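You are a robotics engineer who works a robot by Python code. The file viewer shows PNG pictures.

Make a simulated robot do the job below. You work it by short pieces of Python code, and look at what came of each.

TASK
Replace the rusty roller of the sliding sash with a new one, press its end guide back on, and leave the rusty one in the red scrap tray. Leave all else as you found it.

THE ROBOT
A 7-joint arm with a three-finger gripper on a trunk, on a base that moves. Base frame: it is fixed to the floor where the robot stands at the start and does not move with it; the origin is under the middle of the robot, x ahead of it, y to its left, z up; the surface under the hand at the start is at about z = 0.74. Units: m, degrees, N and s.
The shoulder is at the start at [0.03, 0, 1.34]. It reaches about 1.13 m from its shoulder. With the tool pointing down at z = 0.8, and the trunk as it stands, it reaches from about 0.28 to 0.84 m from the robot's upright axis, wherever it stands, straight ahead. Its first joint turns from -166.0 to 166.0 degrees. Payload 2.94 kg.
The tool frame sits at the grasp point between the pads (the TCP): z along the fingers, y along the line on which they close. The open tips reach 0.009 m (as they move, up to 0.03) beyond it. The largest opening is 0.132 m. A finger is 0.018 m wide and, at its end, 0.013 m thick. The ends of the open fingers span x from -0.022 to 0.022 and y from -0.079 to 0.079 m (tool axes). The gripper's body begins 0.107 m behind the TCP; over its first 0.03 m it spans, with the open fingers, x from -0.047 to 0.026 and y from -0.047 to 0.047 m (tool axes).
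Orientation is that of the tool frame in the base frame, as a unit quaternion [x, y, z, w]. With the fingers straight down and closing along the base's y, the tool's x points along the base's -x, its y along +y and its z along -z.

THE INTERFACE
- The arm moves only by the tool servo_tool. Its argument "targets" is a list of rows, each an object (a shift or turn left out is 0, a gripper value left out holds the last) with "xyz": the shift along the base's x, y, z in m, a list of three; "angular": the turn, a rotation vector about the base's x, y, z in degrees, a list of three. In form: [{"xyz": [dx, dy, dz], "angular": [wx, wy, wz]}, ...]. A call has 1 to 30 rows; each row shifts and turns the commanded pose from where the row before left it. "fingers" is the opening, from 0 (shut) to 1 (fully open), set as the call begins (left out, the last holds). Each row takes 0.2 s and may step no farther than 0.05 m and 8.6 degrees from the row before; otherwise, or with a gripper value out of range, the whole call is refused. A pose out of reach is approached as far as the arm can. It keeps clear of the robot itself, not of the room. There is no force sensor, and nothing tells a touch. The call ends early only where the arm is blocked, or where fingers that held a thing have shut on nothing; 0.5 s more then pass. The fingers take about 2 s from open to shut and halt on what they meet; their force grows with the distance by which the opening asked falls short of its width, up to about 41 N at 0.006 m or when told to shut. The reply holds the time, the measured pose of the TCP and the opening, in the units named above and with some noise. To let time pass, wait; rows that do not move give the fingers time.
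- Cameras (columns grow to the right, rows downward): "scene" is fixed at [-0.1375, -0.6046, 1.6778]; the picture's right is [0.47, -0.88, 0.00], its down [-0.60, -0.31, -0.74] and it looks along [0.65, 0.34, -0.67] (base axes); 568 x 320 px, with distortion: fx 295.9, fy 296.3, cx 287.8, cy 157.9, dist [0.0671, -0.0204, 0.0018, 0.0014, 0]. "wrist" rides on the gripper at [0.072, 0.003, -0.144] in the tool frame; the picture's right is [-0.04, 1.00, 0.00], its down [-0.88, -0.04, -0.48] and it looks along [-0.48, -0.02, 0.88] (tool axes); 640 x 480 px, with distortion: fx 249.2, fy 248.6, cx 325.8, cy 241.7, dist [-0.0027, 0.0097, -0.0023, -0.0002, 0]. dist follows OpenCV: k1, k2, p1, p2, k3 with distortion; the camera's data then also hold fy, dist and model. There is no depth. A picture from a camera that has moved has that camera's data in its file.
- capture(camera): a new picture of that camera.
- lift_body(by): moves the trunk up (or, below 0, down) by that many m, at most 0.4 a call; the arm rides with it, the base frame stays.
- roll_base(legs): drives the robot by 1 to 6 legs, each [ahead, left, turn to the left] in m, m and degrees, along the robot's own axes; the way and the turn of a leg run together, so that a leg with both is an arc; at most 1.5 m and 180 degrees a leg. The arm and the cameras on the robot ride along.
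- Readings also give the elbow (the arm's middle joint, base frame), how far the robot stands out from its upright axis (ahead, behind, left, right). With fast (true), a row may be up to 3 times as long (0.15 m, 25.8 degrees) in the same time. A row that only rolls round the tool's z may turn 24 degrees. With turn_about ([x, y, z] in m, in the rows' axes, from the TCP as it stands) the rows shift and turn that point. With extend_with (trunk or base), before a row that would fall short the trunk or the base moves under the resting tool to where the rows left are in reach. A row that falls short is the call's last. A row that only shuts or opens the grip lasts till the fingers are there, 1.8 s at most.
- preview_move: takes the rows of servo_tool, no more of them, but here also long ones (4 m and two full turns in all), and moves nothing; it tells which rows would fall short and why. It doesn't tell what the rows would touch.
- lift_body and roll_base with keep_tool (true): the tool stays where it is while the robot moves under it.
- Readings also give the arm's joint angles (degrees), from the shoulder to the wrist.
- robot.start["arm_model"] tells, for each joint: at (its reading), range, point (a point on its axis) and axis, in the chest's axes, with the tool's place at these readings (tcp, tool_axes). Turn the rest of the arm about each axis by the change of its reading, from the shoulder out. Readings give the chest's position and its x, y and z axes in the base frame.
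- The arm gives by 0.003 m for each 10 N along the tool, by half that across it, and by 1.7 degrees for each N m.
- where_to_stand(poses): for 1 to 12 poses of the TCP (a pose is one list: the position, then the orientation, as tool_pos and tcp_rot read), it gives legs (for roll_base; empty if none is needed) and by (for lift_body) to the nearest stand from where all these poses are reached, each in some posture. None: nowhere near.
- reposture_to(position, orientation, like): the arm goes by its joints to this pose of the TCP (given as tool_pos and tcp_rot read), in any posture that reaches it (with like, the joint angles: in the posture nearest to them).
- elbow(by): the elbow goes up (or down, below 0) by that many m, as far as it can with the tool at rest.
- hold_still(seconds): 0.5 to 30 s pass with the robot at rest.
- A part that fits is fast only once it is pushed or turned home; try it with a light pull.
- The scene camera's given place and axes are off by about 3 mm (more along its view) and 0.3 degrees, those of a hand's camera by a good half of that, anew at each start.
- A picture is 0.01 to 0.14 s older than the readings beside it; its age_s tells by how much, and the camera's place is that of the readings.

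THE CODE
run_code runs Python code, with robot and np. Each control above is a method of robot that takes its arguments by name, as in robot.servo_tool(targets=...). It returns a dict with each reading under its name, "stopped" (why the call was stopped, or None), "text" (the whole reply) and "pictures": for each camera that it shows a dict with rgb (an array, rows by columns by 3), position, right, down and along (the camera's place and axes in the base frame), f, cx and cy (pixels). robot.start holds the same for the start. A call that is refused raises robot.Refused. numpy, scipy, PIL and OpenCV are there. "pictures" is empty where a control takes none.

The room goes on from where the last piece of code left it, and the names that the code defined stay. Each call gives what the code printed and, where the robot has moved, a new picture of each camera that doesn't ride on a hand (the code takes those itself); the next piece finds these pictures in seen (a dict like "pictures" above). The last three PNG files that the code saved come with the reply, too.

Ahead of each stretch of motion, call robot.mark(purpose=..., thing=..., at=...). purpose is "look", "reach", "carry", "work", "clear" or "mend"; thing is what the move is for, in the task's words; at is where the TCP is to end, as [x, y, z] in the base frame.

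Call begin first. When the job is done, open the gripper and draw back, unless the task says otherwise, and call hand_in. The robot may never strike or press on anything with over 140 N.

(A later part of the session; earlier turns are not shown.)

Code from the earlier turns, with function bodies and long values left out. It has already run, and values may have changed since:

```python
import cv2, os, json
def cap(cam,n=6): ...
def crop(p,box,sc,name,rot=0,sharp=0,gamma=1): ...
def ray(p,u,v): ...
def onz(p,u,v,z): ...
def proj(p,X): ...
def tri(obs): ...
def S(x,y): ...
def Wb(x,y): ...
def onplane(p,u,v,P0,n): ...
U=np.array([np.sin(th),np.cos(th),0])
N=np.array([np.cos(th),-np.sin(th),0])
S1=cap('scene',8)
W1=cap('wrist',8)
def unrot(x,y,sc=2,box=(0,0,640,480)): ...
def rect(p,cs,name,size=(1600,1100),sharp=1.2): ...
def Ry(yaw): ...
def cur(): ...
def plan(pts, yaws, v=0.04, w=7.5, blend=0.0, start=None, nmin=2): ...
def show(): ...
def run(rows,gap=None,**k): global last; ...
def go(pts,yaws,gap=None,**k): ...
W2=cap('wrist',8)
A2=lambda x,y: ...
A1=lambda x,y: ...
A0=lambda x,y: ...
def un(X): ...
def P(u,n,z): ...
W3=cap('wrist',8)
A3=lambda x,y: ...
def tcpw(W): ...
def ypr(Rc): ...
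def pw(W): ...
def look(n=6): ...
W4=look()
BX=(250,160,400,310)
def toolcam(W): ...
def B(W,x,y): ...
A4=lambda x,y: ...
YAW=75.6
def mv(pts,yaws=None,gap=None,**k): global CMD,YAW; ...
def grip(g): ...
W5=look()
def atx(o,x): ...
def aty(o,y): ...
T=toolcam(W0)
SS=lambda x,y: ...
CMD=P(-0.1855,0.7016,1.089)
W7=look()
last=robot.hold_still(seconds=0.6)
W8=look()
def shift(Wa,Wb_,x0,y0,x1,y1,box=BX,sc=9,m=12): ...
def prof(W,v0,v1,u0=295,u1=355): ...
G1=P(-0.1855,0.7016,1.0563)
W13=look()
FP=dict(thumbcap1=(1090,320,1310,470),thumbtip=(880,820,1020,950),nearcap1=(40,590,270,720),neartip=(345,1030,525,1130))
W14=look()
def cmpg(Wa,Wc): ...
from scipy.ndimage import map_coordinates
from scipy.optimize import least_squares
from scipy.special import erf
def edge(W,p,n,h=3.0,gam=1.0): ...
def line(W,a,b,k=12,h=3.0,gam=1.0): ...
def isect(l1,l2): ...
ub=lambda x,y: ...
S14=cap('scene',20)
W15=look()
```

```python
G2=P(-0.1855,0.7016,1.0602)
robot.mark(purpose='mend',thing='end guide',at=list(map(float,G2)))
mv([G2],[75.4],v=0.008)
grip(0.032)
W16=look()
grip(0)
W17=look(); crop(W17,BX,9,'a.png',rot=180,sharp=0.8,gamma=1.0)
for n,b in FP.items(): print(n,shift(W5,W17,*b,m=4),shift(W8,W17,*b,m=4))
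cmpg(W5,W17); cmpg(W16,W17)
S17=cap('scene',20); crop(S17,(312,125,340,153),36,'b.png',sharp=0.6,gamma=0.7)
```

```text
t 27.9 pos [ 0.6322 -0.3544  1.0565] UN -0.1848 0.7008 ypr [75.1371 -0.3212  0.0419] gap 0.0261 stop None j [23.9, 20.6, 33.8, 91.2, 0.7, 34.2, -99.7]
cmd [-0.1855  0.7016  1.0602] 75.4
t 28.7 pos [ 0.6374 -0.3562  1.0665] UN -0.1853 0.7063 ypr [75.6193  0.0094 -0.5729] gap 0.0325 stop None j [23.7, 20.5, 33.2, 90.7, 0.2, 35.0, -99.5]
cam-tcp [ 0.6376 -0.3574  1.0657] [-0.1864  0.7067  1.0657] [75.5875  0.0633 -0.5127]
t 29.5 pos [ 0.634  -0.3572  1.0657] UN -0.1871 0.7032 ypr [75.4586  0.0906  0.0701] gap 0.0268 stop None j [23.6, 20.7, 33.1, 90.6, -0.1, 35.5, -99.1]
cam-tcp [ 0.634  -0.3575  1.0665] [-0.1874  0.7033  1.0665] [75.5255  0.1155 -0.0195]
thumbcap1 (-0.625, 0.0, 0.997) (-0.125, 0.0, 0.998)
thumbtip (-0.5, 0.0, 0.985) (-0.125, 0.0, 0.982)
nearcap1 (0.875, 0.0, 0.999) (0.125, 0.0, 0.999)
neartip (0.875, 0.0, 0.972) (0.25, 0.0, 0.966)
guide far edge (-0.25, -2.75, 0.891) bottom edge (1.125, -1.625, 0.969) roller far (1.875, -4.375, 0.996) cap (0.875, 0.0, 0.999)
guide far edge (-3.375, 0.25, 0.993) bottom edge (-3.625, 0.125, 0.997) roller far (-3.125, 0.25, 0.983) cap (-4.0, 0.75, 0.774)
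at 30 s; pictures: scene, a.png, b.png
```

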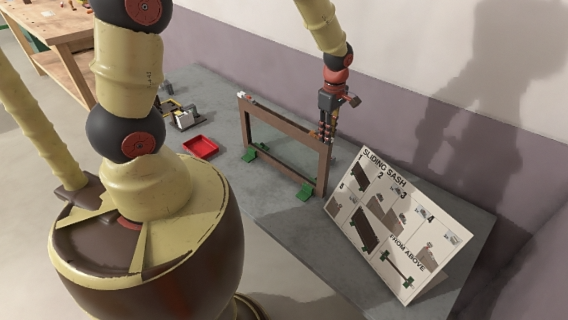

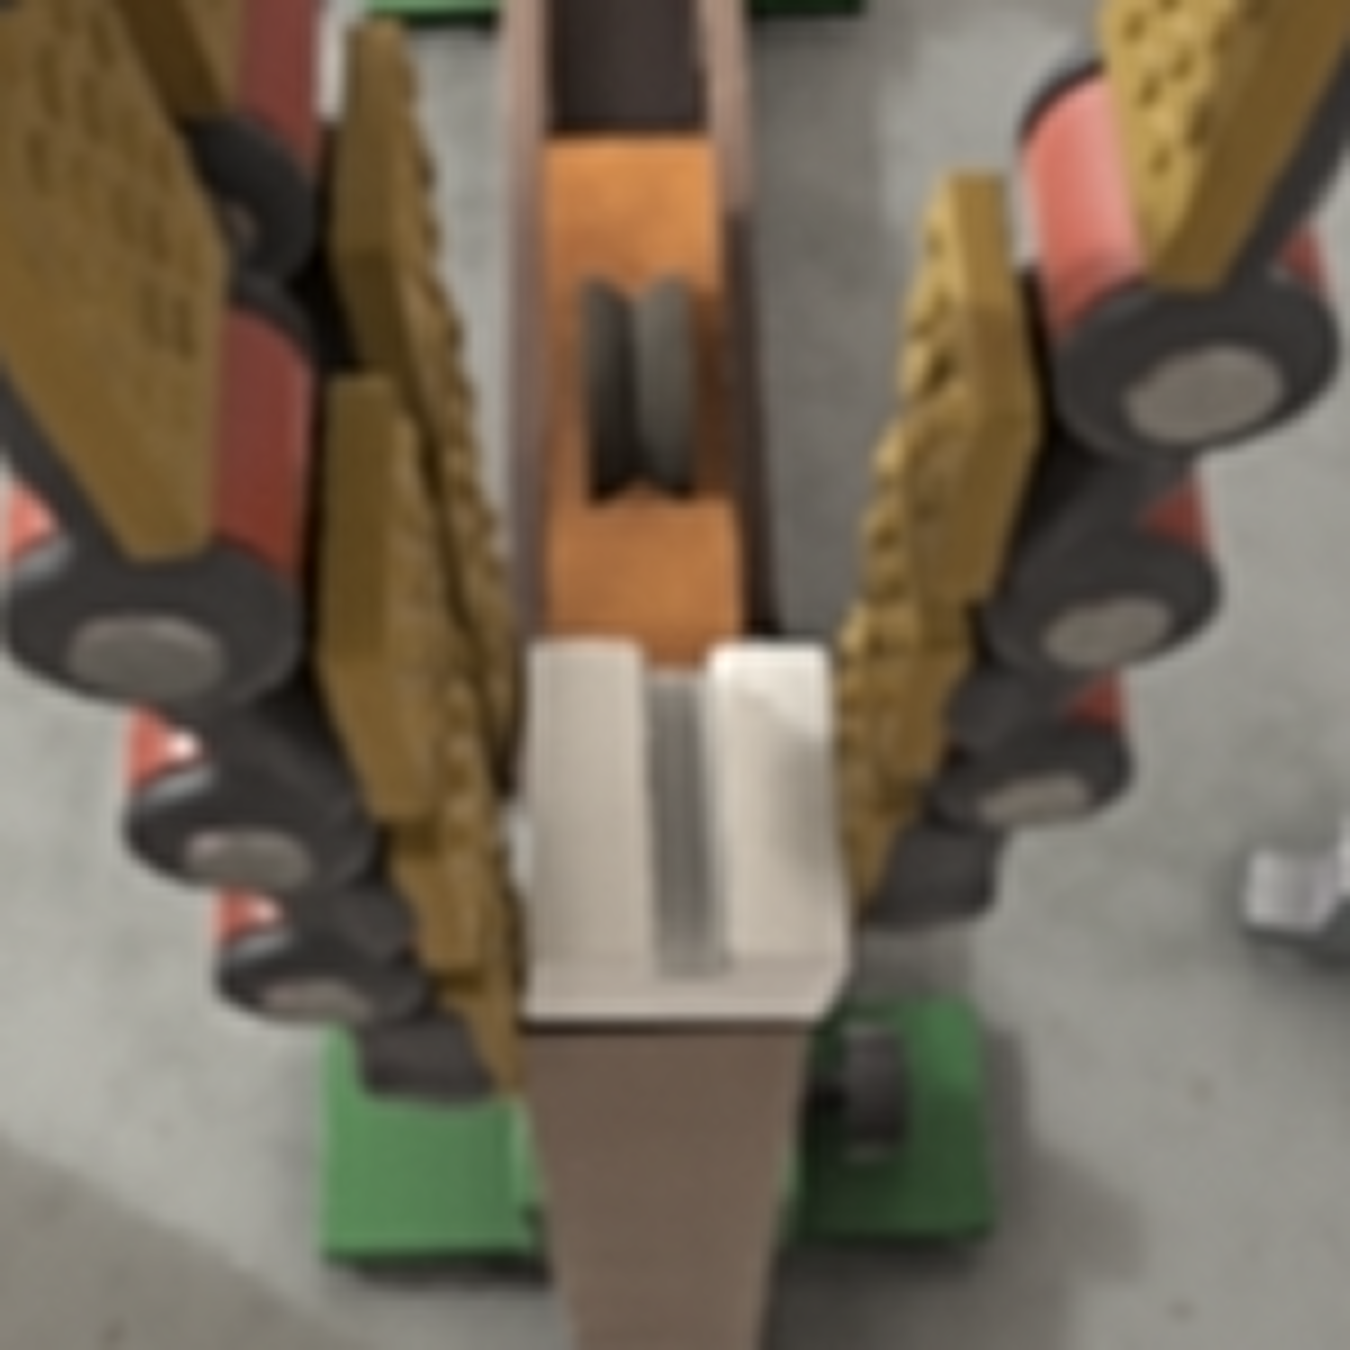

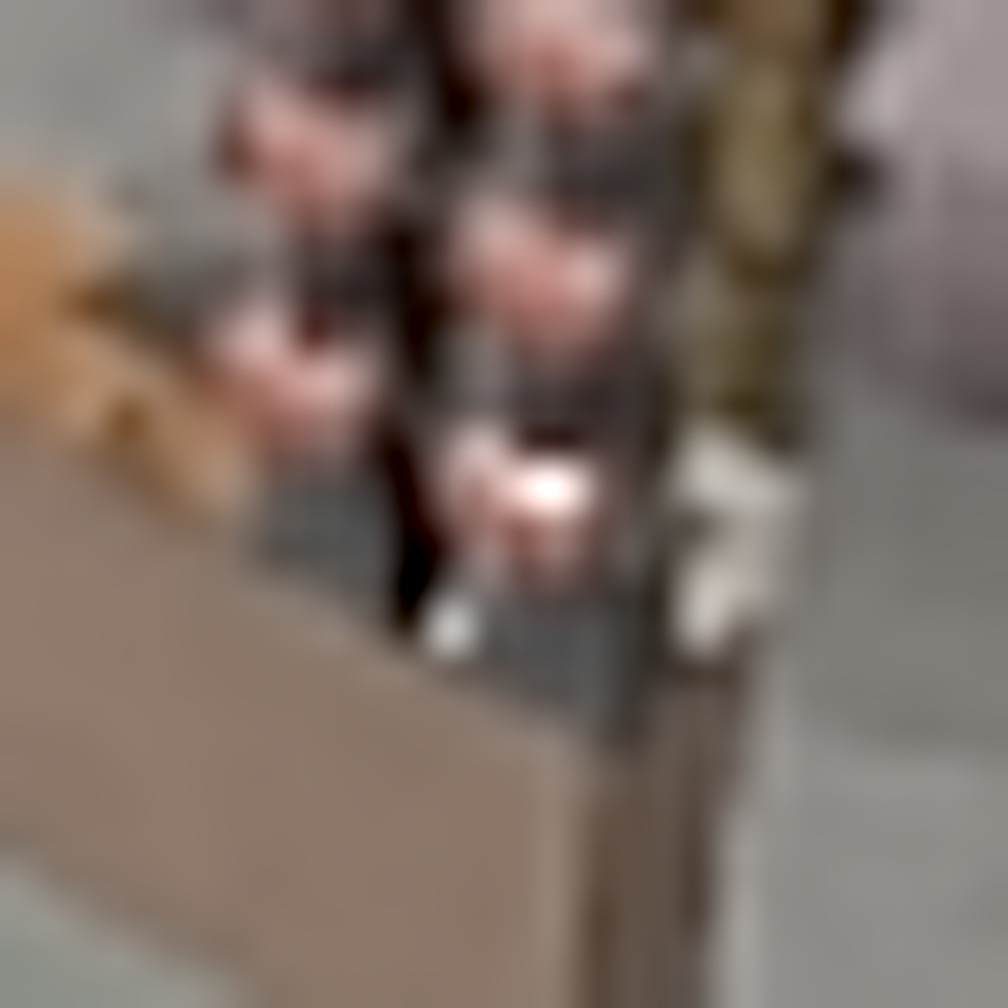

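```python
crop(W16,BX,9,'a.png',rot=180,sharp=0.8,gamma=1.0)
crop(W17,(290,175,360,250),16,'b.png',rot=180,sharp=0.6,gamma=1.0)
print(last['text'])
W17b=look()
```

```text
time: 29.5
tool_pos: [0.634, -0.3572, 1.0657]
tcp_rot: [-0.612, 0.791, 0.0, -0.001]
finger_gap: 0.0268
joint angles: [23.6, 20.7, 33.1, 90.6, -0.1, 35.5, -99.1]
elbow: [0.3824, -0.2456, 1.6487]
joints allow a turn about the tool's z of: [270.0, -70.0]
trunk travel left (down, up): [-0.404, 0.136]
robot x, y, heading: [0.0899, -0.1308, 0.1]
stands out: [0.61, 0.28, 0.273, 0.319]
chest position: [0.094, -0.1301, 1.3389]
chest axes: [[1.0, -0.0007, -0.0028], [0.0007, 1.0, 0.0003], [0.0028, -0.0003, 1.0]]
cam-tcp [ 0.634  -0.3575  1.0665] [-0.1874  0.7033  1.0665] [75.5255  0.1155 -0.0195]
at 30 s; pictures: a.png, b.png
```

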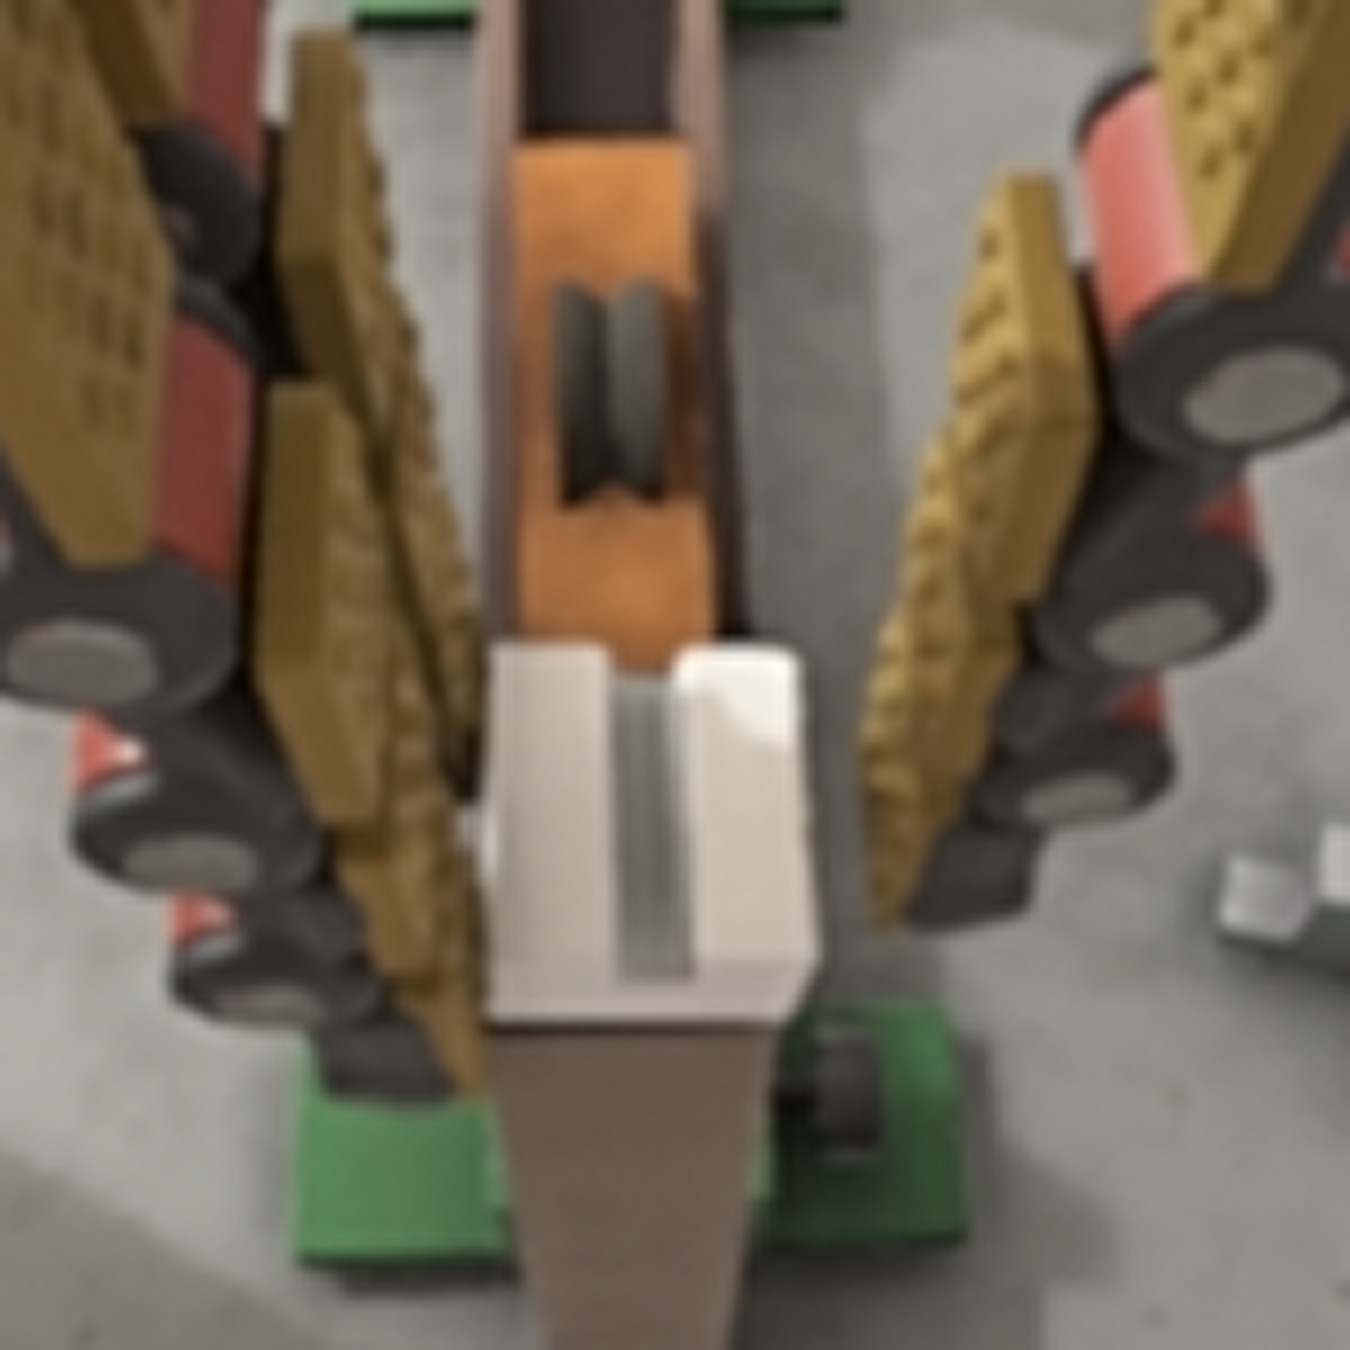

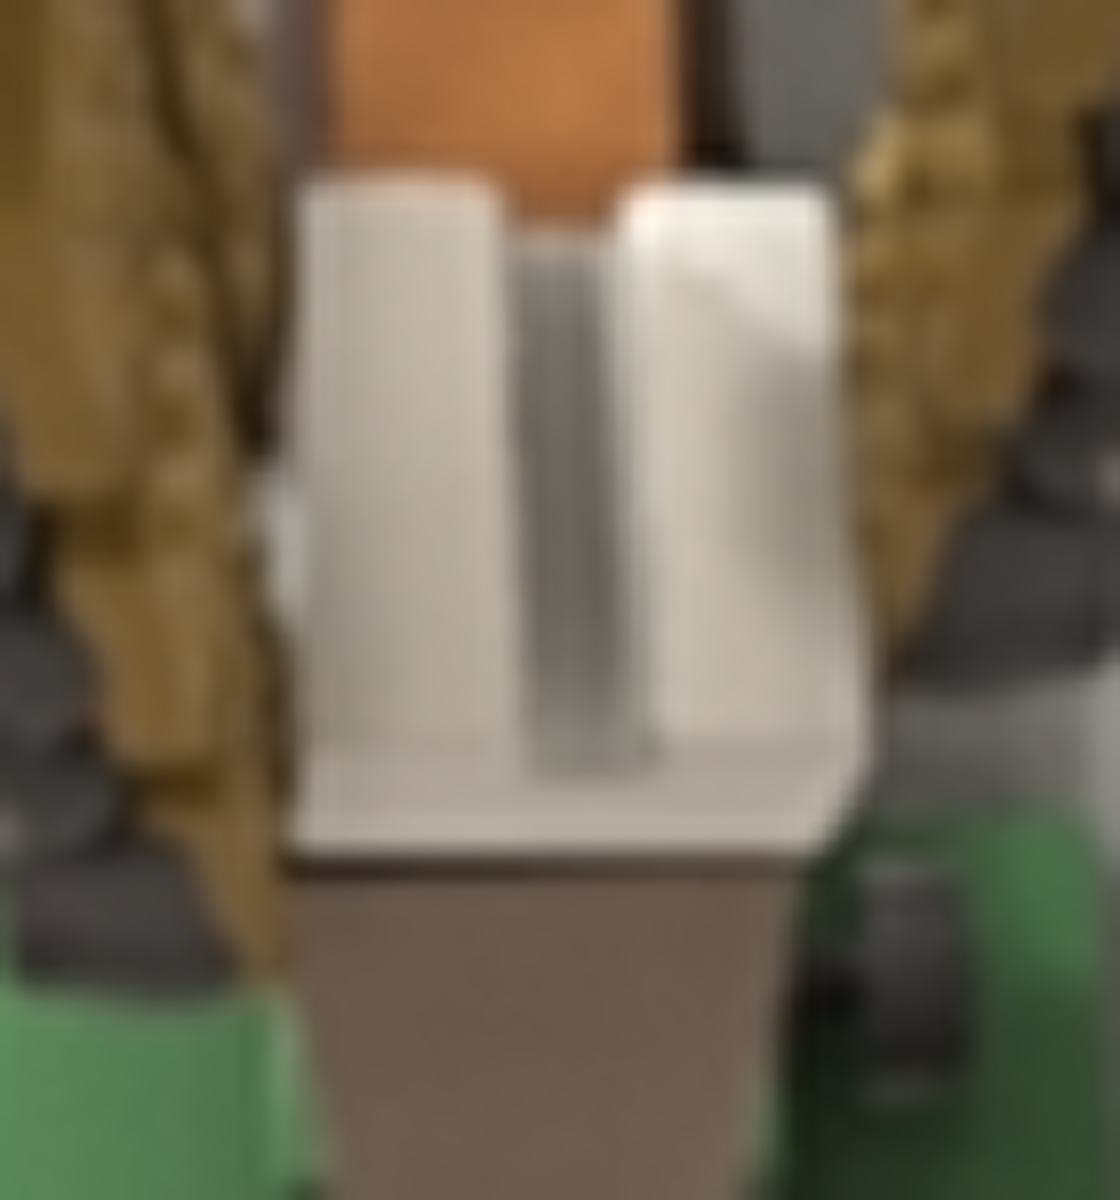

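```python
run([dict(xyz=[0,0,0])]*3,gap=0.044)
print(last['chest axes'])
W18=look(); crop(W18,BX,9,'a.png',rot=180,sharp=0.8,gamma=1.0)
cmpg(W5,W18)
```

```text
t 31.1 pos [ 0.6328 -0.3557  1.0611] UN -0.1859 0.7017 ypr [75.4586  0.0906  0.0701] gap 0.0434 stop None j [23.7, 20.6, 33.5, 91.0, -0.1, 34.8, -99.1]
[[1.0, -0.0007, -0.0048], [0.0007, 1.0, 0.0009], [0.0048, -0.0009, 1.0]]
cam-tcp [ 0.6339 -0.3561  1.0602] [-0.186   0.7028  1.0602] [75.546   0.0181  0.053 ]
guide far edge (1.5, -0.125, 0.957) bottom edge (0.75, 0.0, 0.988) roller far (1.0, -0.375, 0.997) cap (4.0, -4.0, -0.055)
at 31 s; pictures: scene, a.png
```

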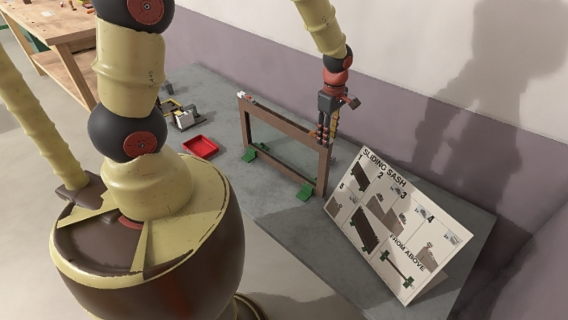

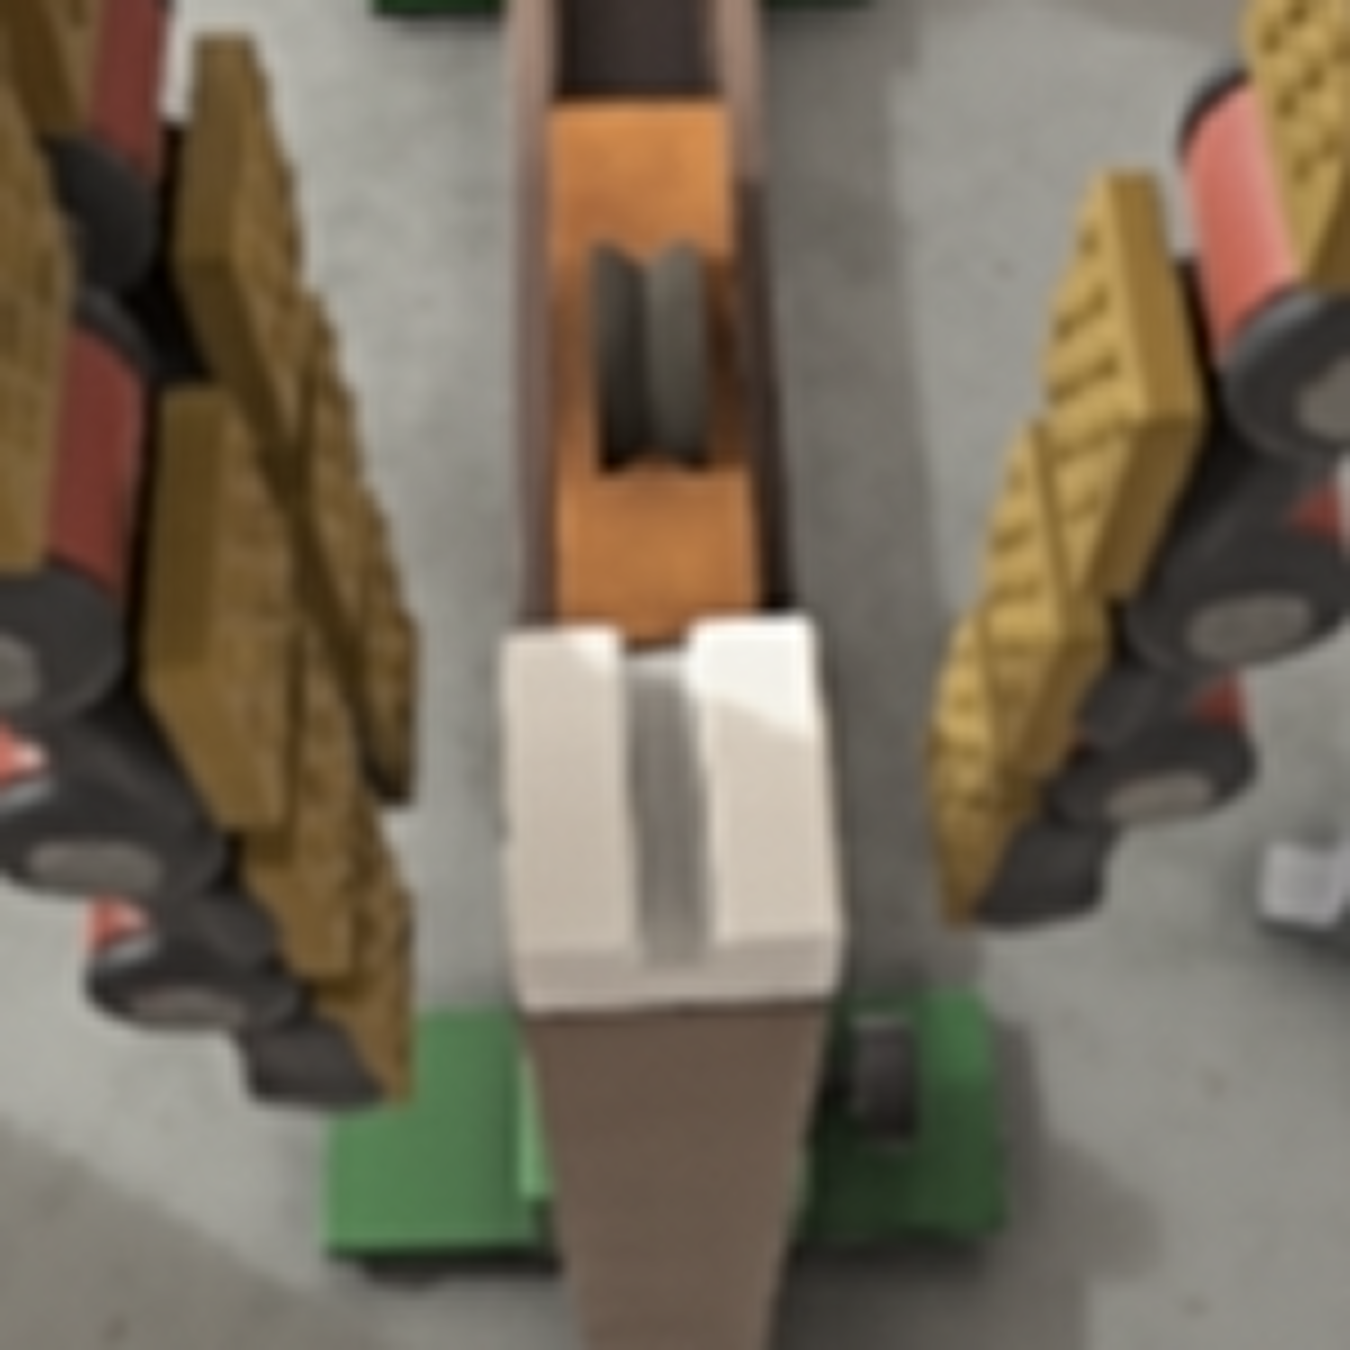

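```python
grip(0)
W19=look(); crop(W19,BX,9,'b.png',rot=180,sharp=0.8,gamma=1.0)
cmpg(W5,W19)
robot.mark(purpose='work',thing='end guide',at=list(map(float,G2+[0,0,0.035])))
mv([G2+[0,0,0.005]],v=0.002)
W20=look(); crop(W20,BX,9,'a.png',rot=180,sharp=0.8,gamma=1.0)
print(last['chest axes']); cmpg(W19,W20)
```

```text
t 32.5 pos [ 0.6328 -0.3553  1.0611] UN -0.1855 0.7016 ypr [75.4584 -0.0496  0.2514] gap 0.0261 stop None j [23.7, 20.8, 33.4, 90.8, 0.0, 35.0, -99.2]
cam-tcp [ 0.6334 -0.3559  1.061 ] [-0.1859  0.7023  1.061 ] [75.5834 -0.1293  0.2369]
guide far edge (0.125, -0.5, 0.988) bottom edge (-0.25, -0.5, 0.994) roller far (0.625, -0.625, 0.998) cap (0.0, 0.0, 0.999)
t 33.8 pos [ 0.6343 -0.3541  1.0654] UN -0.184 0.7028 ypr [75.4584 -0.0496  0.2514] gap 0.0261 stop None j [23.7, 20.3, 33.2, 91.0, 0.0, 35.5, -99.2]
cmd [-0.1855  0.7016  1.0652] 75.4
cam-tcp [ 0.6326 -0.3568  1.0646] [-0.187   0.7017  1.0646] [75.5213 -0.0169  0.2448]
[[1.0, -0.0007, -0.0046], [0.0007, 1.0, 0.0008], [0.0046, -0.0008, 1.0]]
guide far edge (0.125, 0.0, 0.994) bottom edge (-0.25, 0.0, 0.952) roller far (-0.125, -3.75, 0.996) cap (-0.125, 0.0, 0.999)
at 34 s; pictures: scene, b.png, a.png
```

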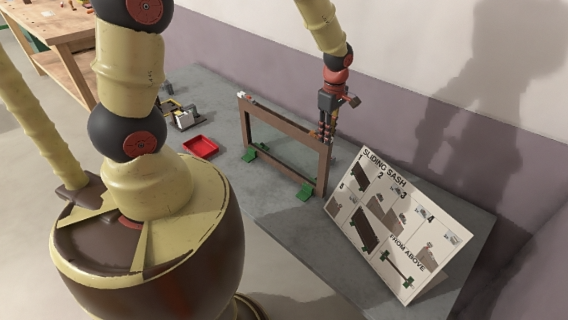

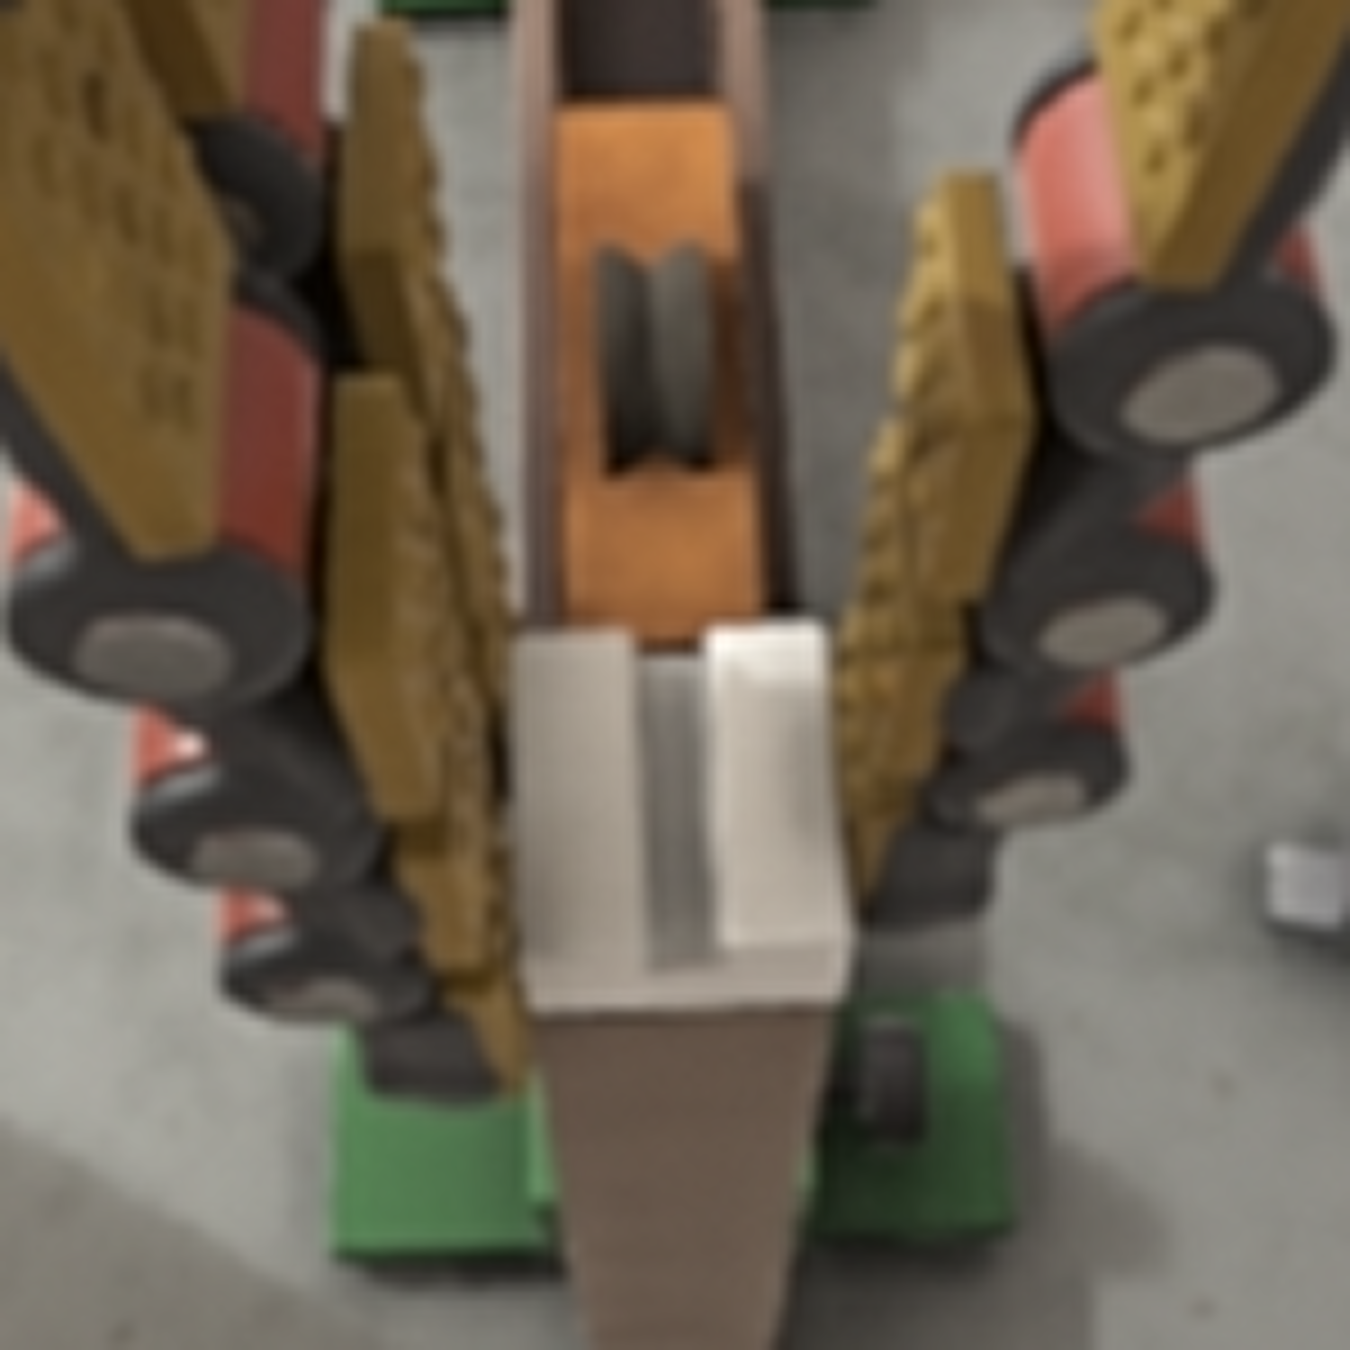

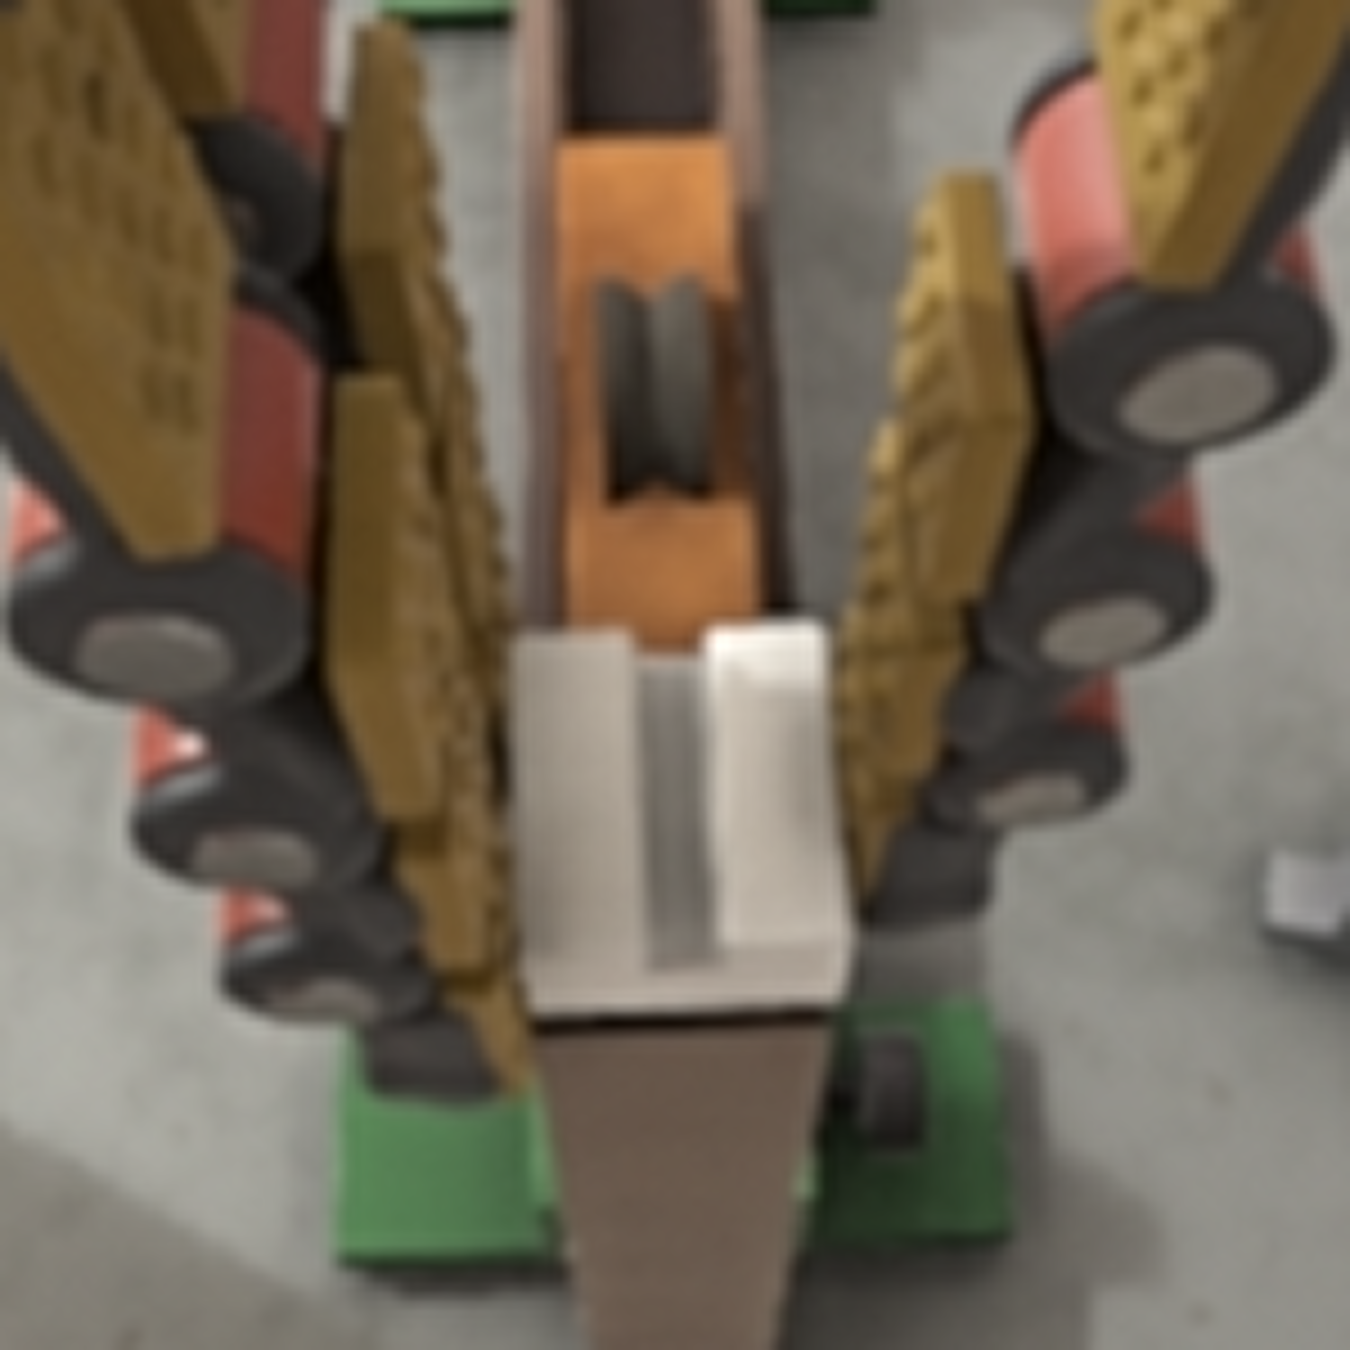

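```python
mv([G2+[0,0,0.030]],v=0.004)
W21=look(); crop(W21,BX,9,'a.png',rot=180,sharp=0.8,gamma=1.0)
print(last['chest axes']); cmpg(W19,W21)
S21=cap('scene',20); crop(S21,(305,115,345,155),25,'b.png',sharp=0.6,gamma=0.9)
```

```text
t 35.9 pos [ 0.6334 -0.3544  1.0905] UN -0.1845 0.702 ypr [75.4584 -0.0496  0.2514] gap 0.0261 stop None j [23.7, 18.4, 32.2, 91.6, 0.0, 37.9, -99.2]
cmd [-0.1855  0.7016  1.0902] 75.4
cam-tcp [ 0.634  -0.3561  1.0897] [-0.186   0.703   1.0897] [75.5654  0.0637  0.2666]
[[1.0, -0.0007, -0.0046], [0.0007, 1.0, 0.0008], [0.0046, -0.0008, 1.0]]
guide far edge (0.375, 0.125, 0.852) bottom edge (1.5, -2.0, 0.879) roller far (-0.5, -18.0, 0.777) cap (-0.25, -0.125, 0.997)
at 36 s; pictures: scene, a.png, b.png
```

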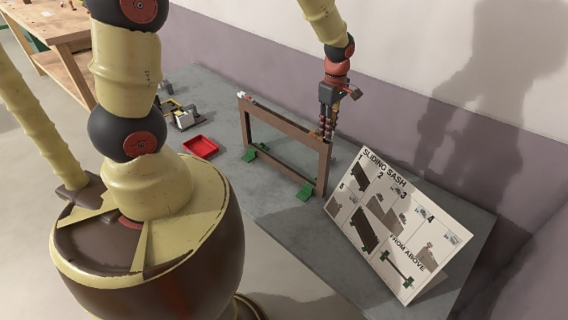

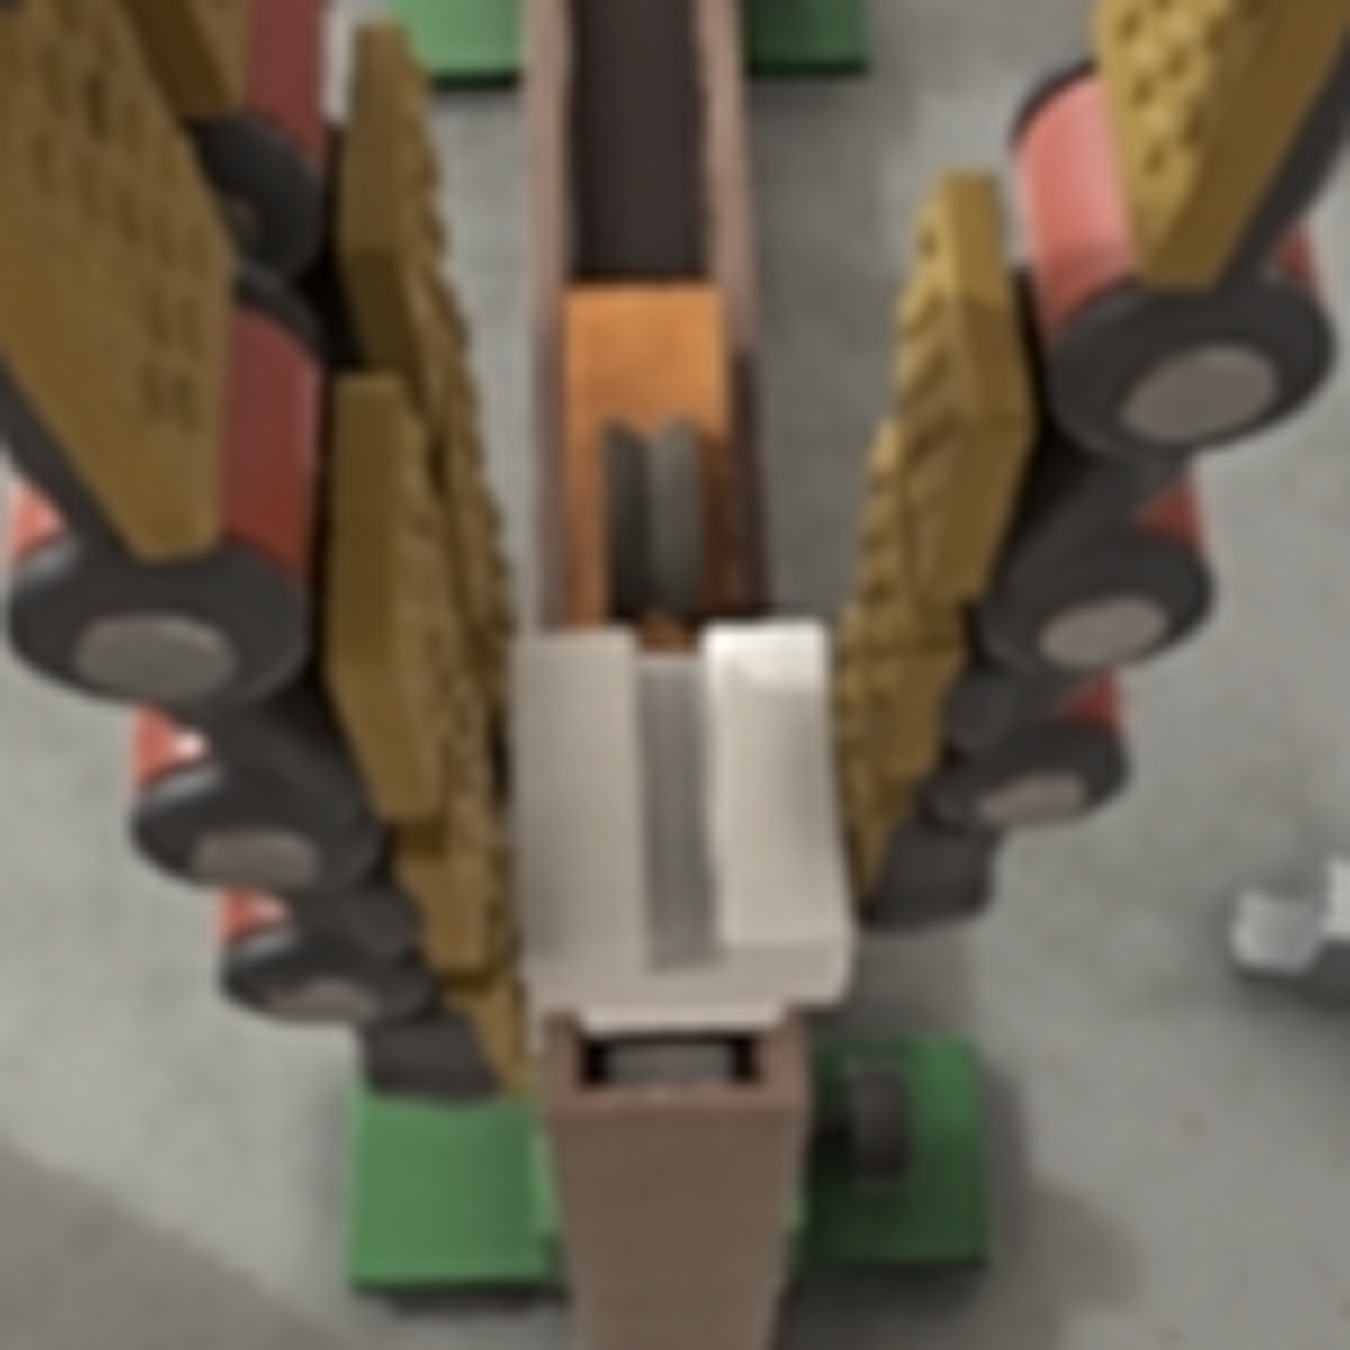

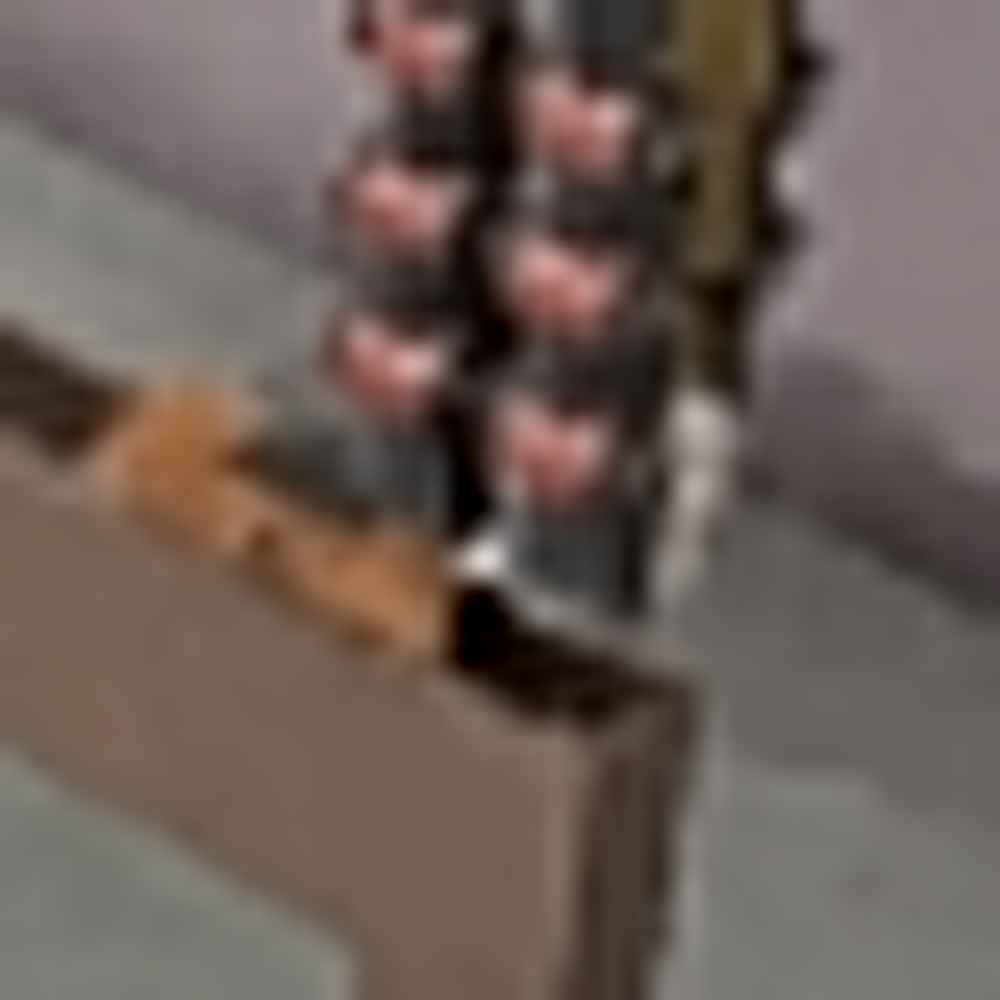

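```python
PK=P(-0.13,0.565,0.79)
robot.mark(purpose='carry',thing='end guide',at=list(map(float,PK)))
pts=[P(-0.183,0.69,1.105),P(-0.14,0.575,1.09),P(-0.13,0.565,0.825)]
rows,X=plan(pts,[YAW]*3,start=(CMD,Ry(YAW)),blend=0.018)
print(np.array([un(x) for x in X])); pv=robot.preview_move(targets=rows)['text']; print(pv)
if 'every row' in pv:
    mv(pts,blend=0.018)
    W22=look(); crop(W22,(0,0,640,480),2,'a.png',rot=180,sharp=0.8)
    S22=cap('scene',12); u,v=proj(S22,CMD)[0].astype(int); crop(S22,(u-25,v-20,u+25,v+30),20,'b.png',sharp=0.6)
```

```text
[[-0.1855  0.7016  1.0902]
 [-0.183   0.6927  1.0962]
 [-0.1764  0.6727  1.1015]
 [-0.1638  0.6387  1.0983]
 [-0.151   0.6044  1.0935]
 [-0.1412  0.579   1.0802]
 [-0.1384  0.5734  1.0472]
 [-0.137   0.572   1.0102]
 [-0.1356  0.5706  0.9732]
 [-0.1342  0.5692  0.9361]
 [-0.1328  0.5678  0.8991]
 [-0.1314  0.5664  0.862 ]
 [-0.1305  0.5655  0.8373]
 [-0.13    0.565   0.825 ]]
every row is in reach
t 38.8 pos [ 0.5147 -0.2671  0.8257] UN -0.1297 0.5652 ypr [75.4587  0.041   0.3215] gap 0.0261 stop None j [19.0, 33.1, 51.6, 91.9, -0.6, 3.3, -93.9]
cmd [-0.13   0.565  0.825] 75.4
cam-tcp [ 0.5145 -0.2676  0.8253] [-0.1303  0.5652  0.8253] [75.5285  0.0403  0.1569]
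at 39 s; pictures: scene, a.png, b.png
```

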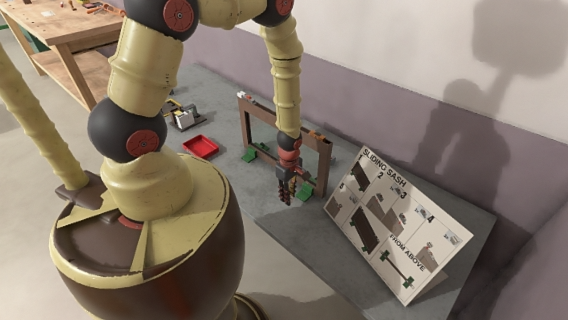

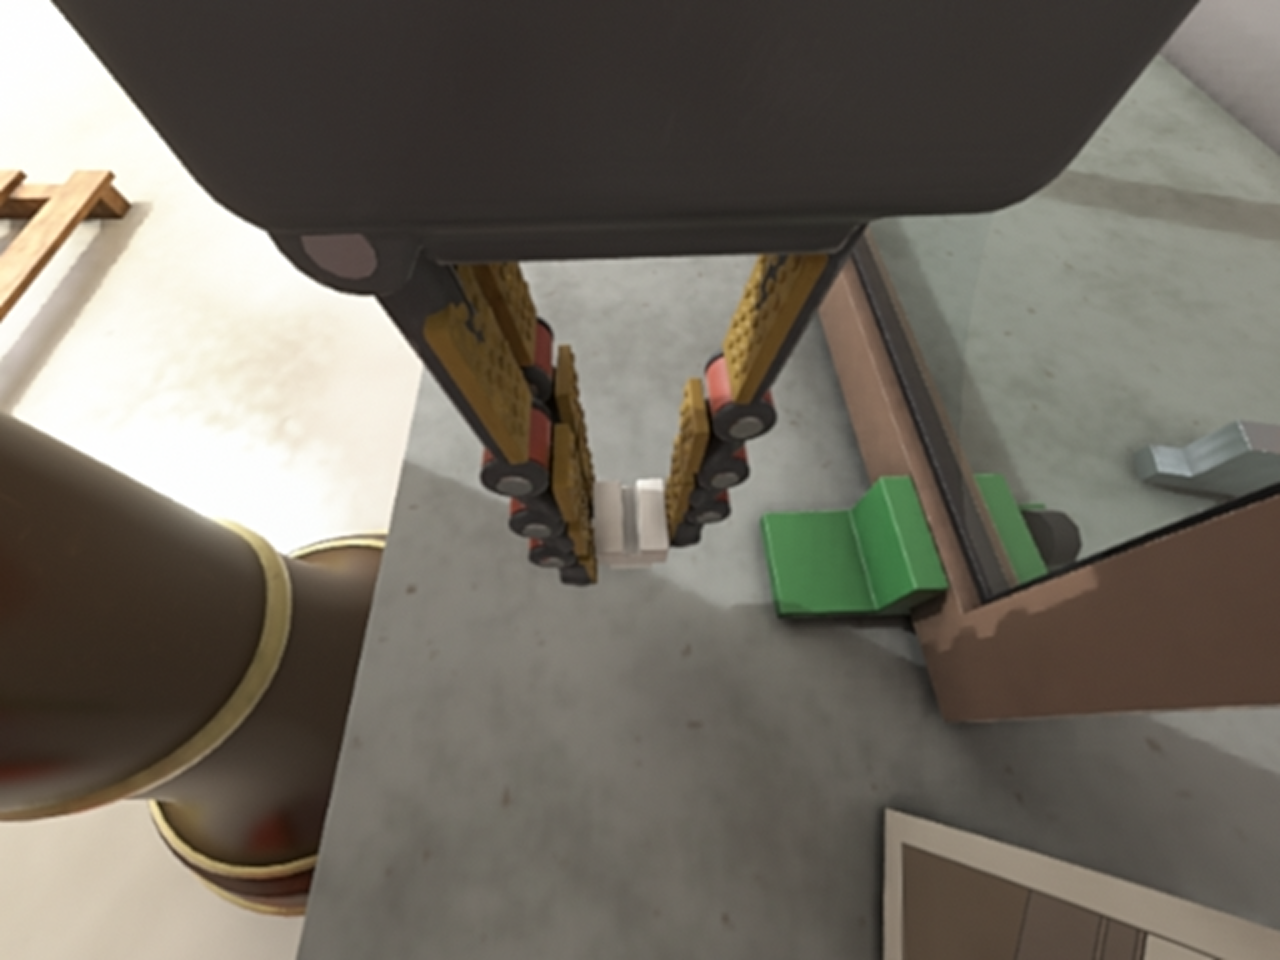

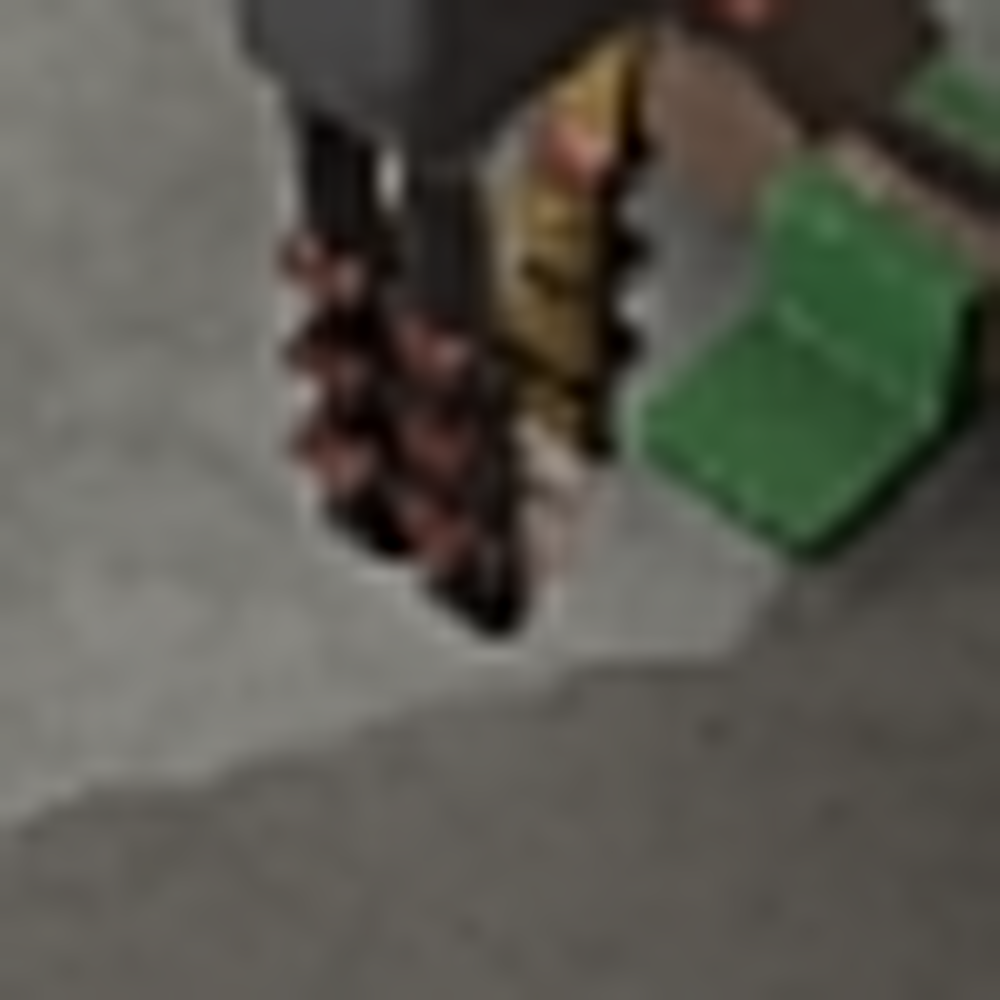

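```python
def ortho(W,u0,u1,n0,n1,z,res=0.001):
    uu,nn=np.meshgrid(np.arange(u1,u0,-res),np.arange(n0,n1,res),indexing='ij')
    X=uu[...,None]*U+nn[...,None]*N+np.array([0,0,z])
    px=proj(W,X.reshape(-1,3)).reshape(*uu.shape,2).astype(np.float32)
    return cv2.remap(W['rgb'].astype(np.float32),px[...,0],px[...,1],cv2.INTER_CUBIC)
def hp(a): g=np.log(a.mean(2)); return cv2.GaussianBlur(g,(0,0),2)-cv2.GaussianBlur(g,(0,0),8)
for Wo in (W2,W3,W21,W1):
    sc=[]
    zs=np.arange(0.730,0.760,0.001)
    for z in zs:
        a=hp(ortho(W22,-0.27,-0.16,0.455,0.63,z));b=hp(ortho(Wo,-0.27,-0.16,0.455,0.63,z))
        sc.append(np.corrcoef(a.ravel(),b.ravel())[0,1])
    print(zs[np.argmax(sc)],max(sc))
for a,b in [((411,589),(414,620)),((507,797),(447,703)),((886,810),(583,709)),((779,613),(557,626))]:
    X,e=tri([(W22,*unrot(*a)),(W3,*unrot(*b))]);print(un(X),e)
print('sash bottom corner',un(onplane(W22,*unrot(945,721),P(0,0.6893,0),N)))
crop(W22,(0,190,100,290),12,'a.png',rot=180,sharp=0.8,gamma=0.8)
crop(W22,BX,9,'b.png',rot=180,sharp=0.8)
```

```text
code34:7: RuntimeWarning: divide by zero encountered in log
  def hp(a): g=np.log(a.mean(2)); return cv2.GaussianBlur(g,(0,0),2)-cv2.GaussianBlur(g,(0,0),8)
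code34:7: RuntimeWarning: invalid value encountered in log
  def hp(a): g=np.log(a.mean(2)); return cv2.GaussianBlur(g,(0,0),2)-cv2.GaussianBlur(g,(0,0),8)
0.73 nan
0.73 nan
0.73 nan
0.73 nan
[-0.2078  0.5895  0.9994] [0.013190860215430067, 0.013190860215429989]
[-0.217   0.5074  0.6688] [0.009174261869624663, 0.00917426186962467]
[-0.2279  0.6605  0.7376] [2.2919489453086912e-05, 2.291948945317148e-05]
[-0.1522  0.6348  0.734 ] [0.0008571308282272297, 0.0008571308282270758]
sash bottom corner [-0.1988  0.6893  0.7457]
at 39 s; pictures: a.png, b.png
```

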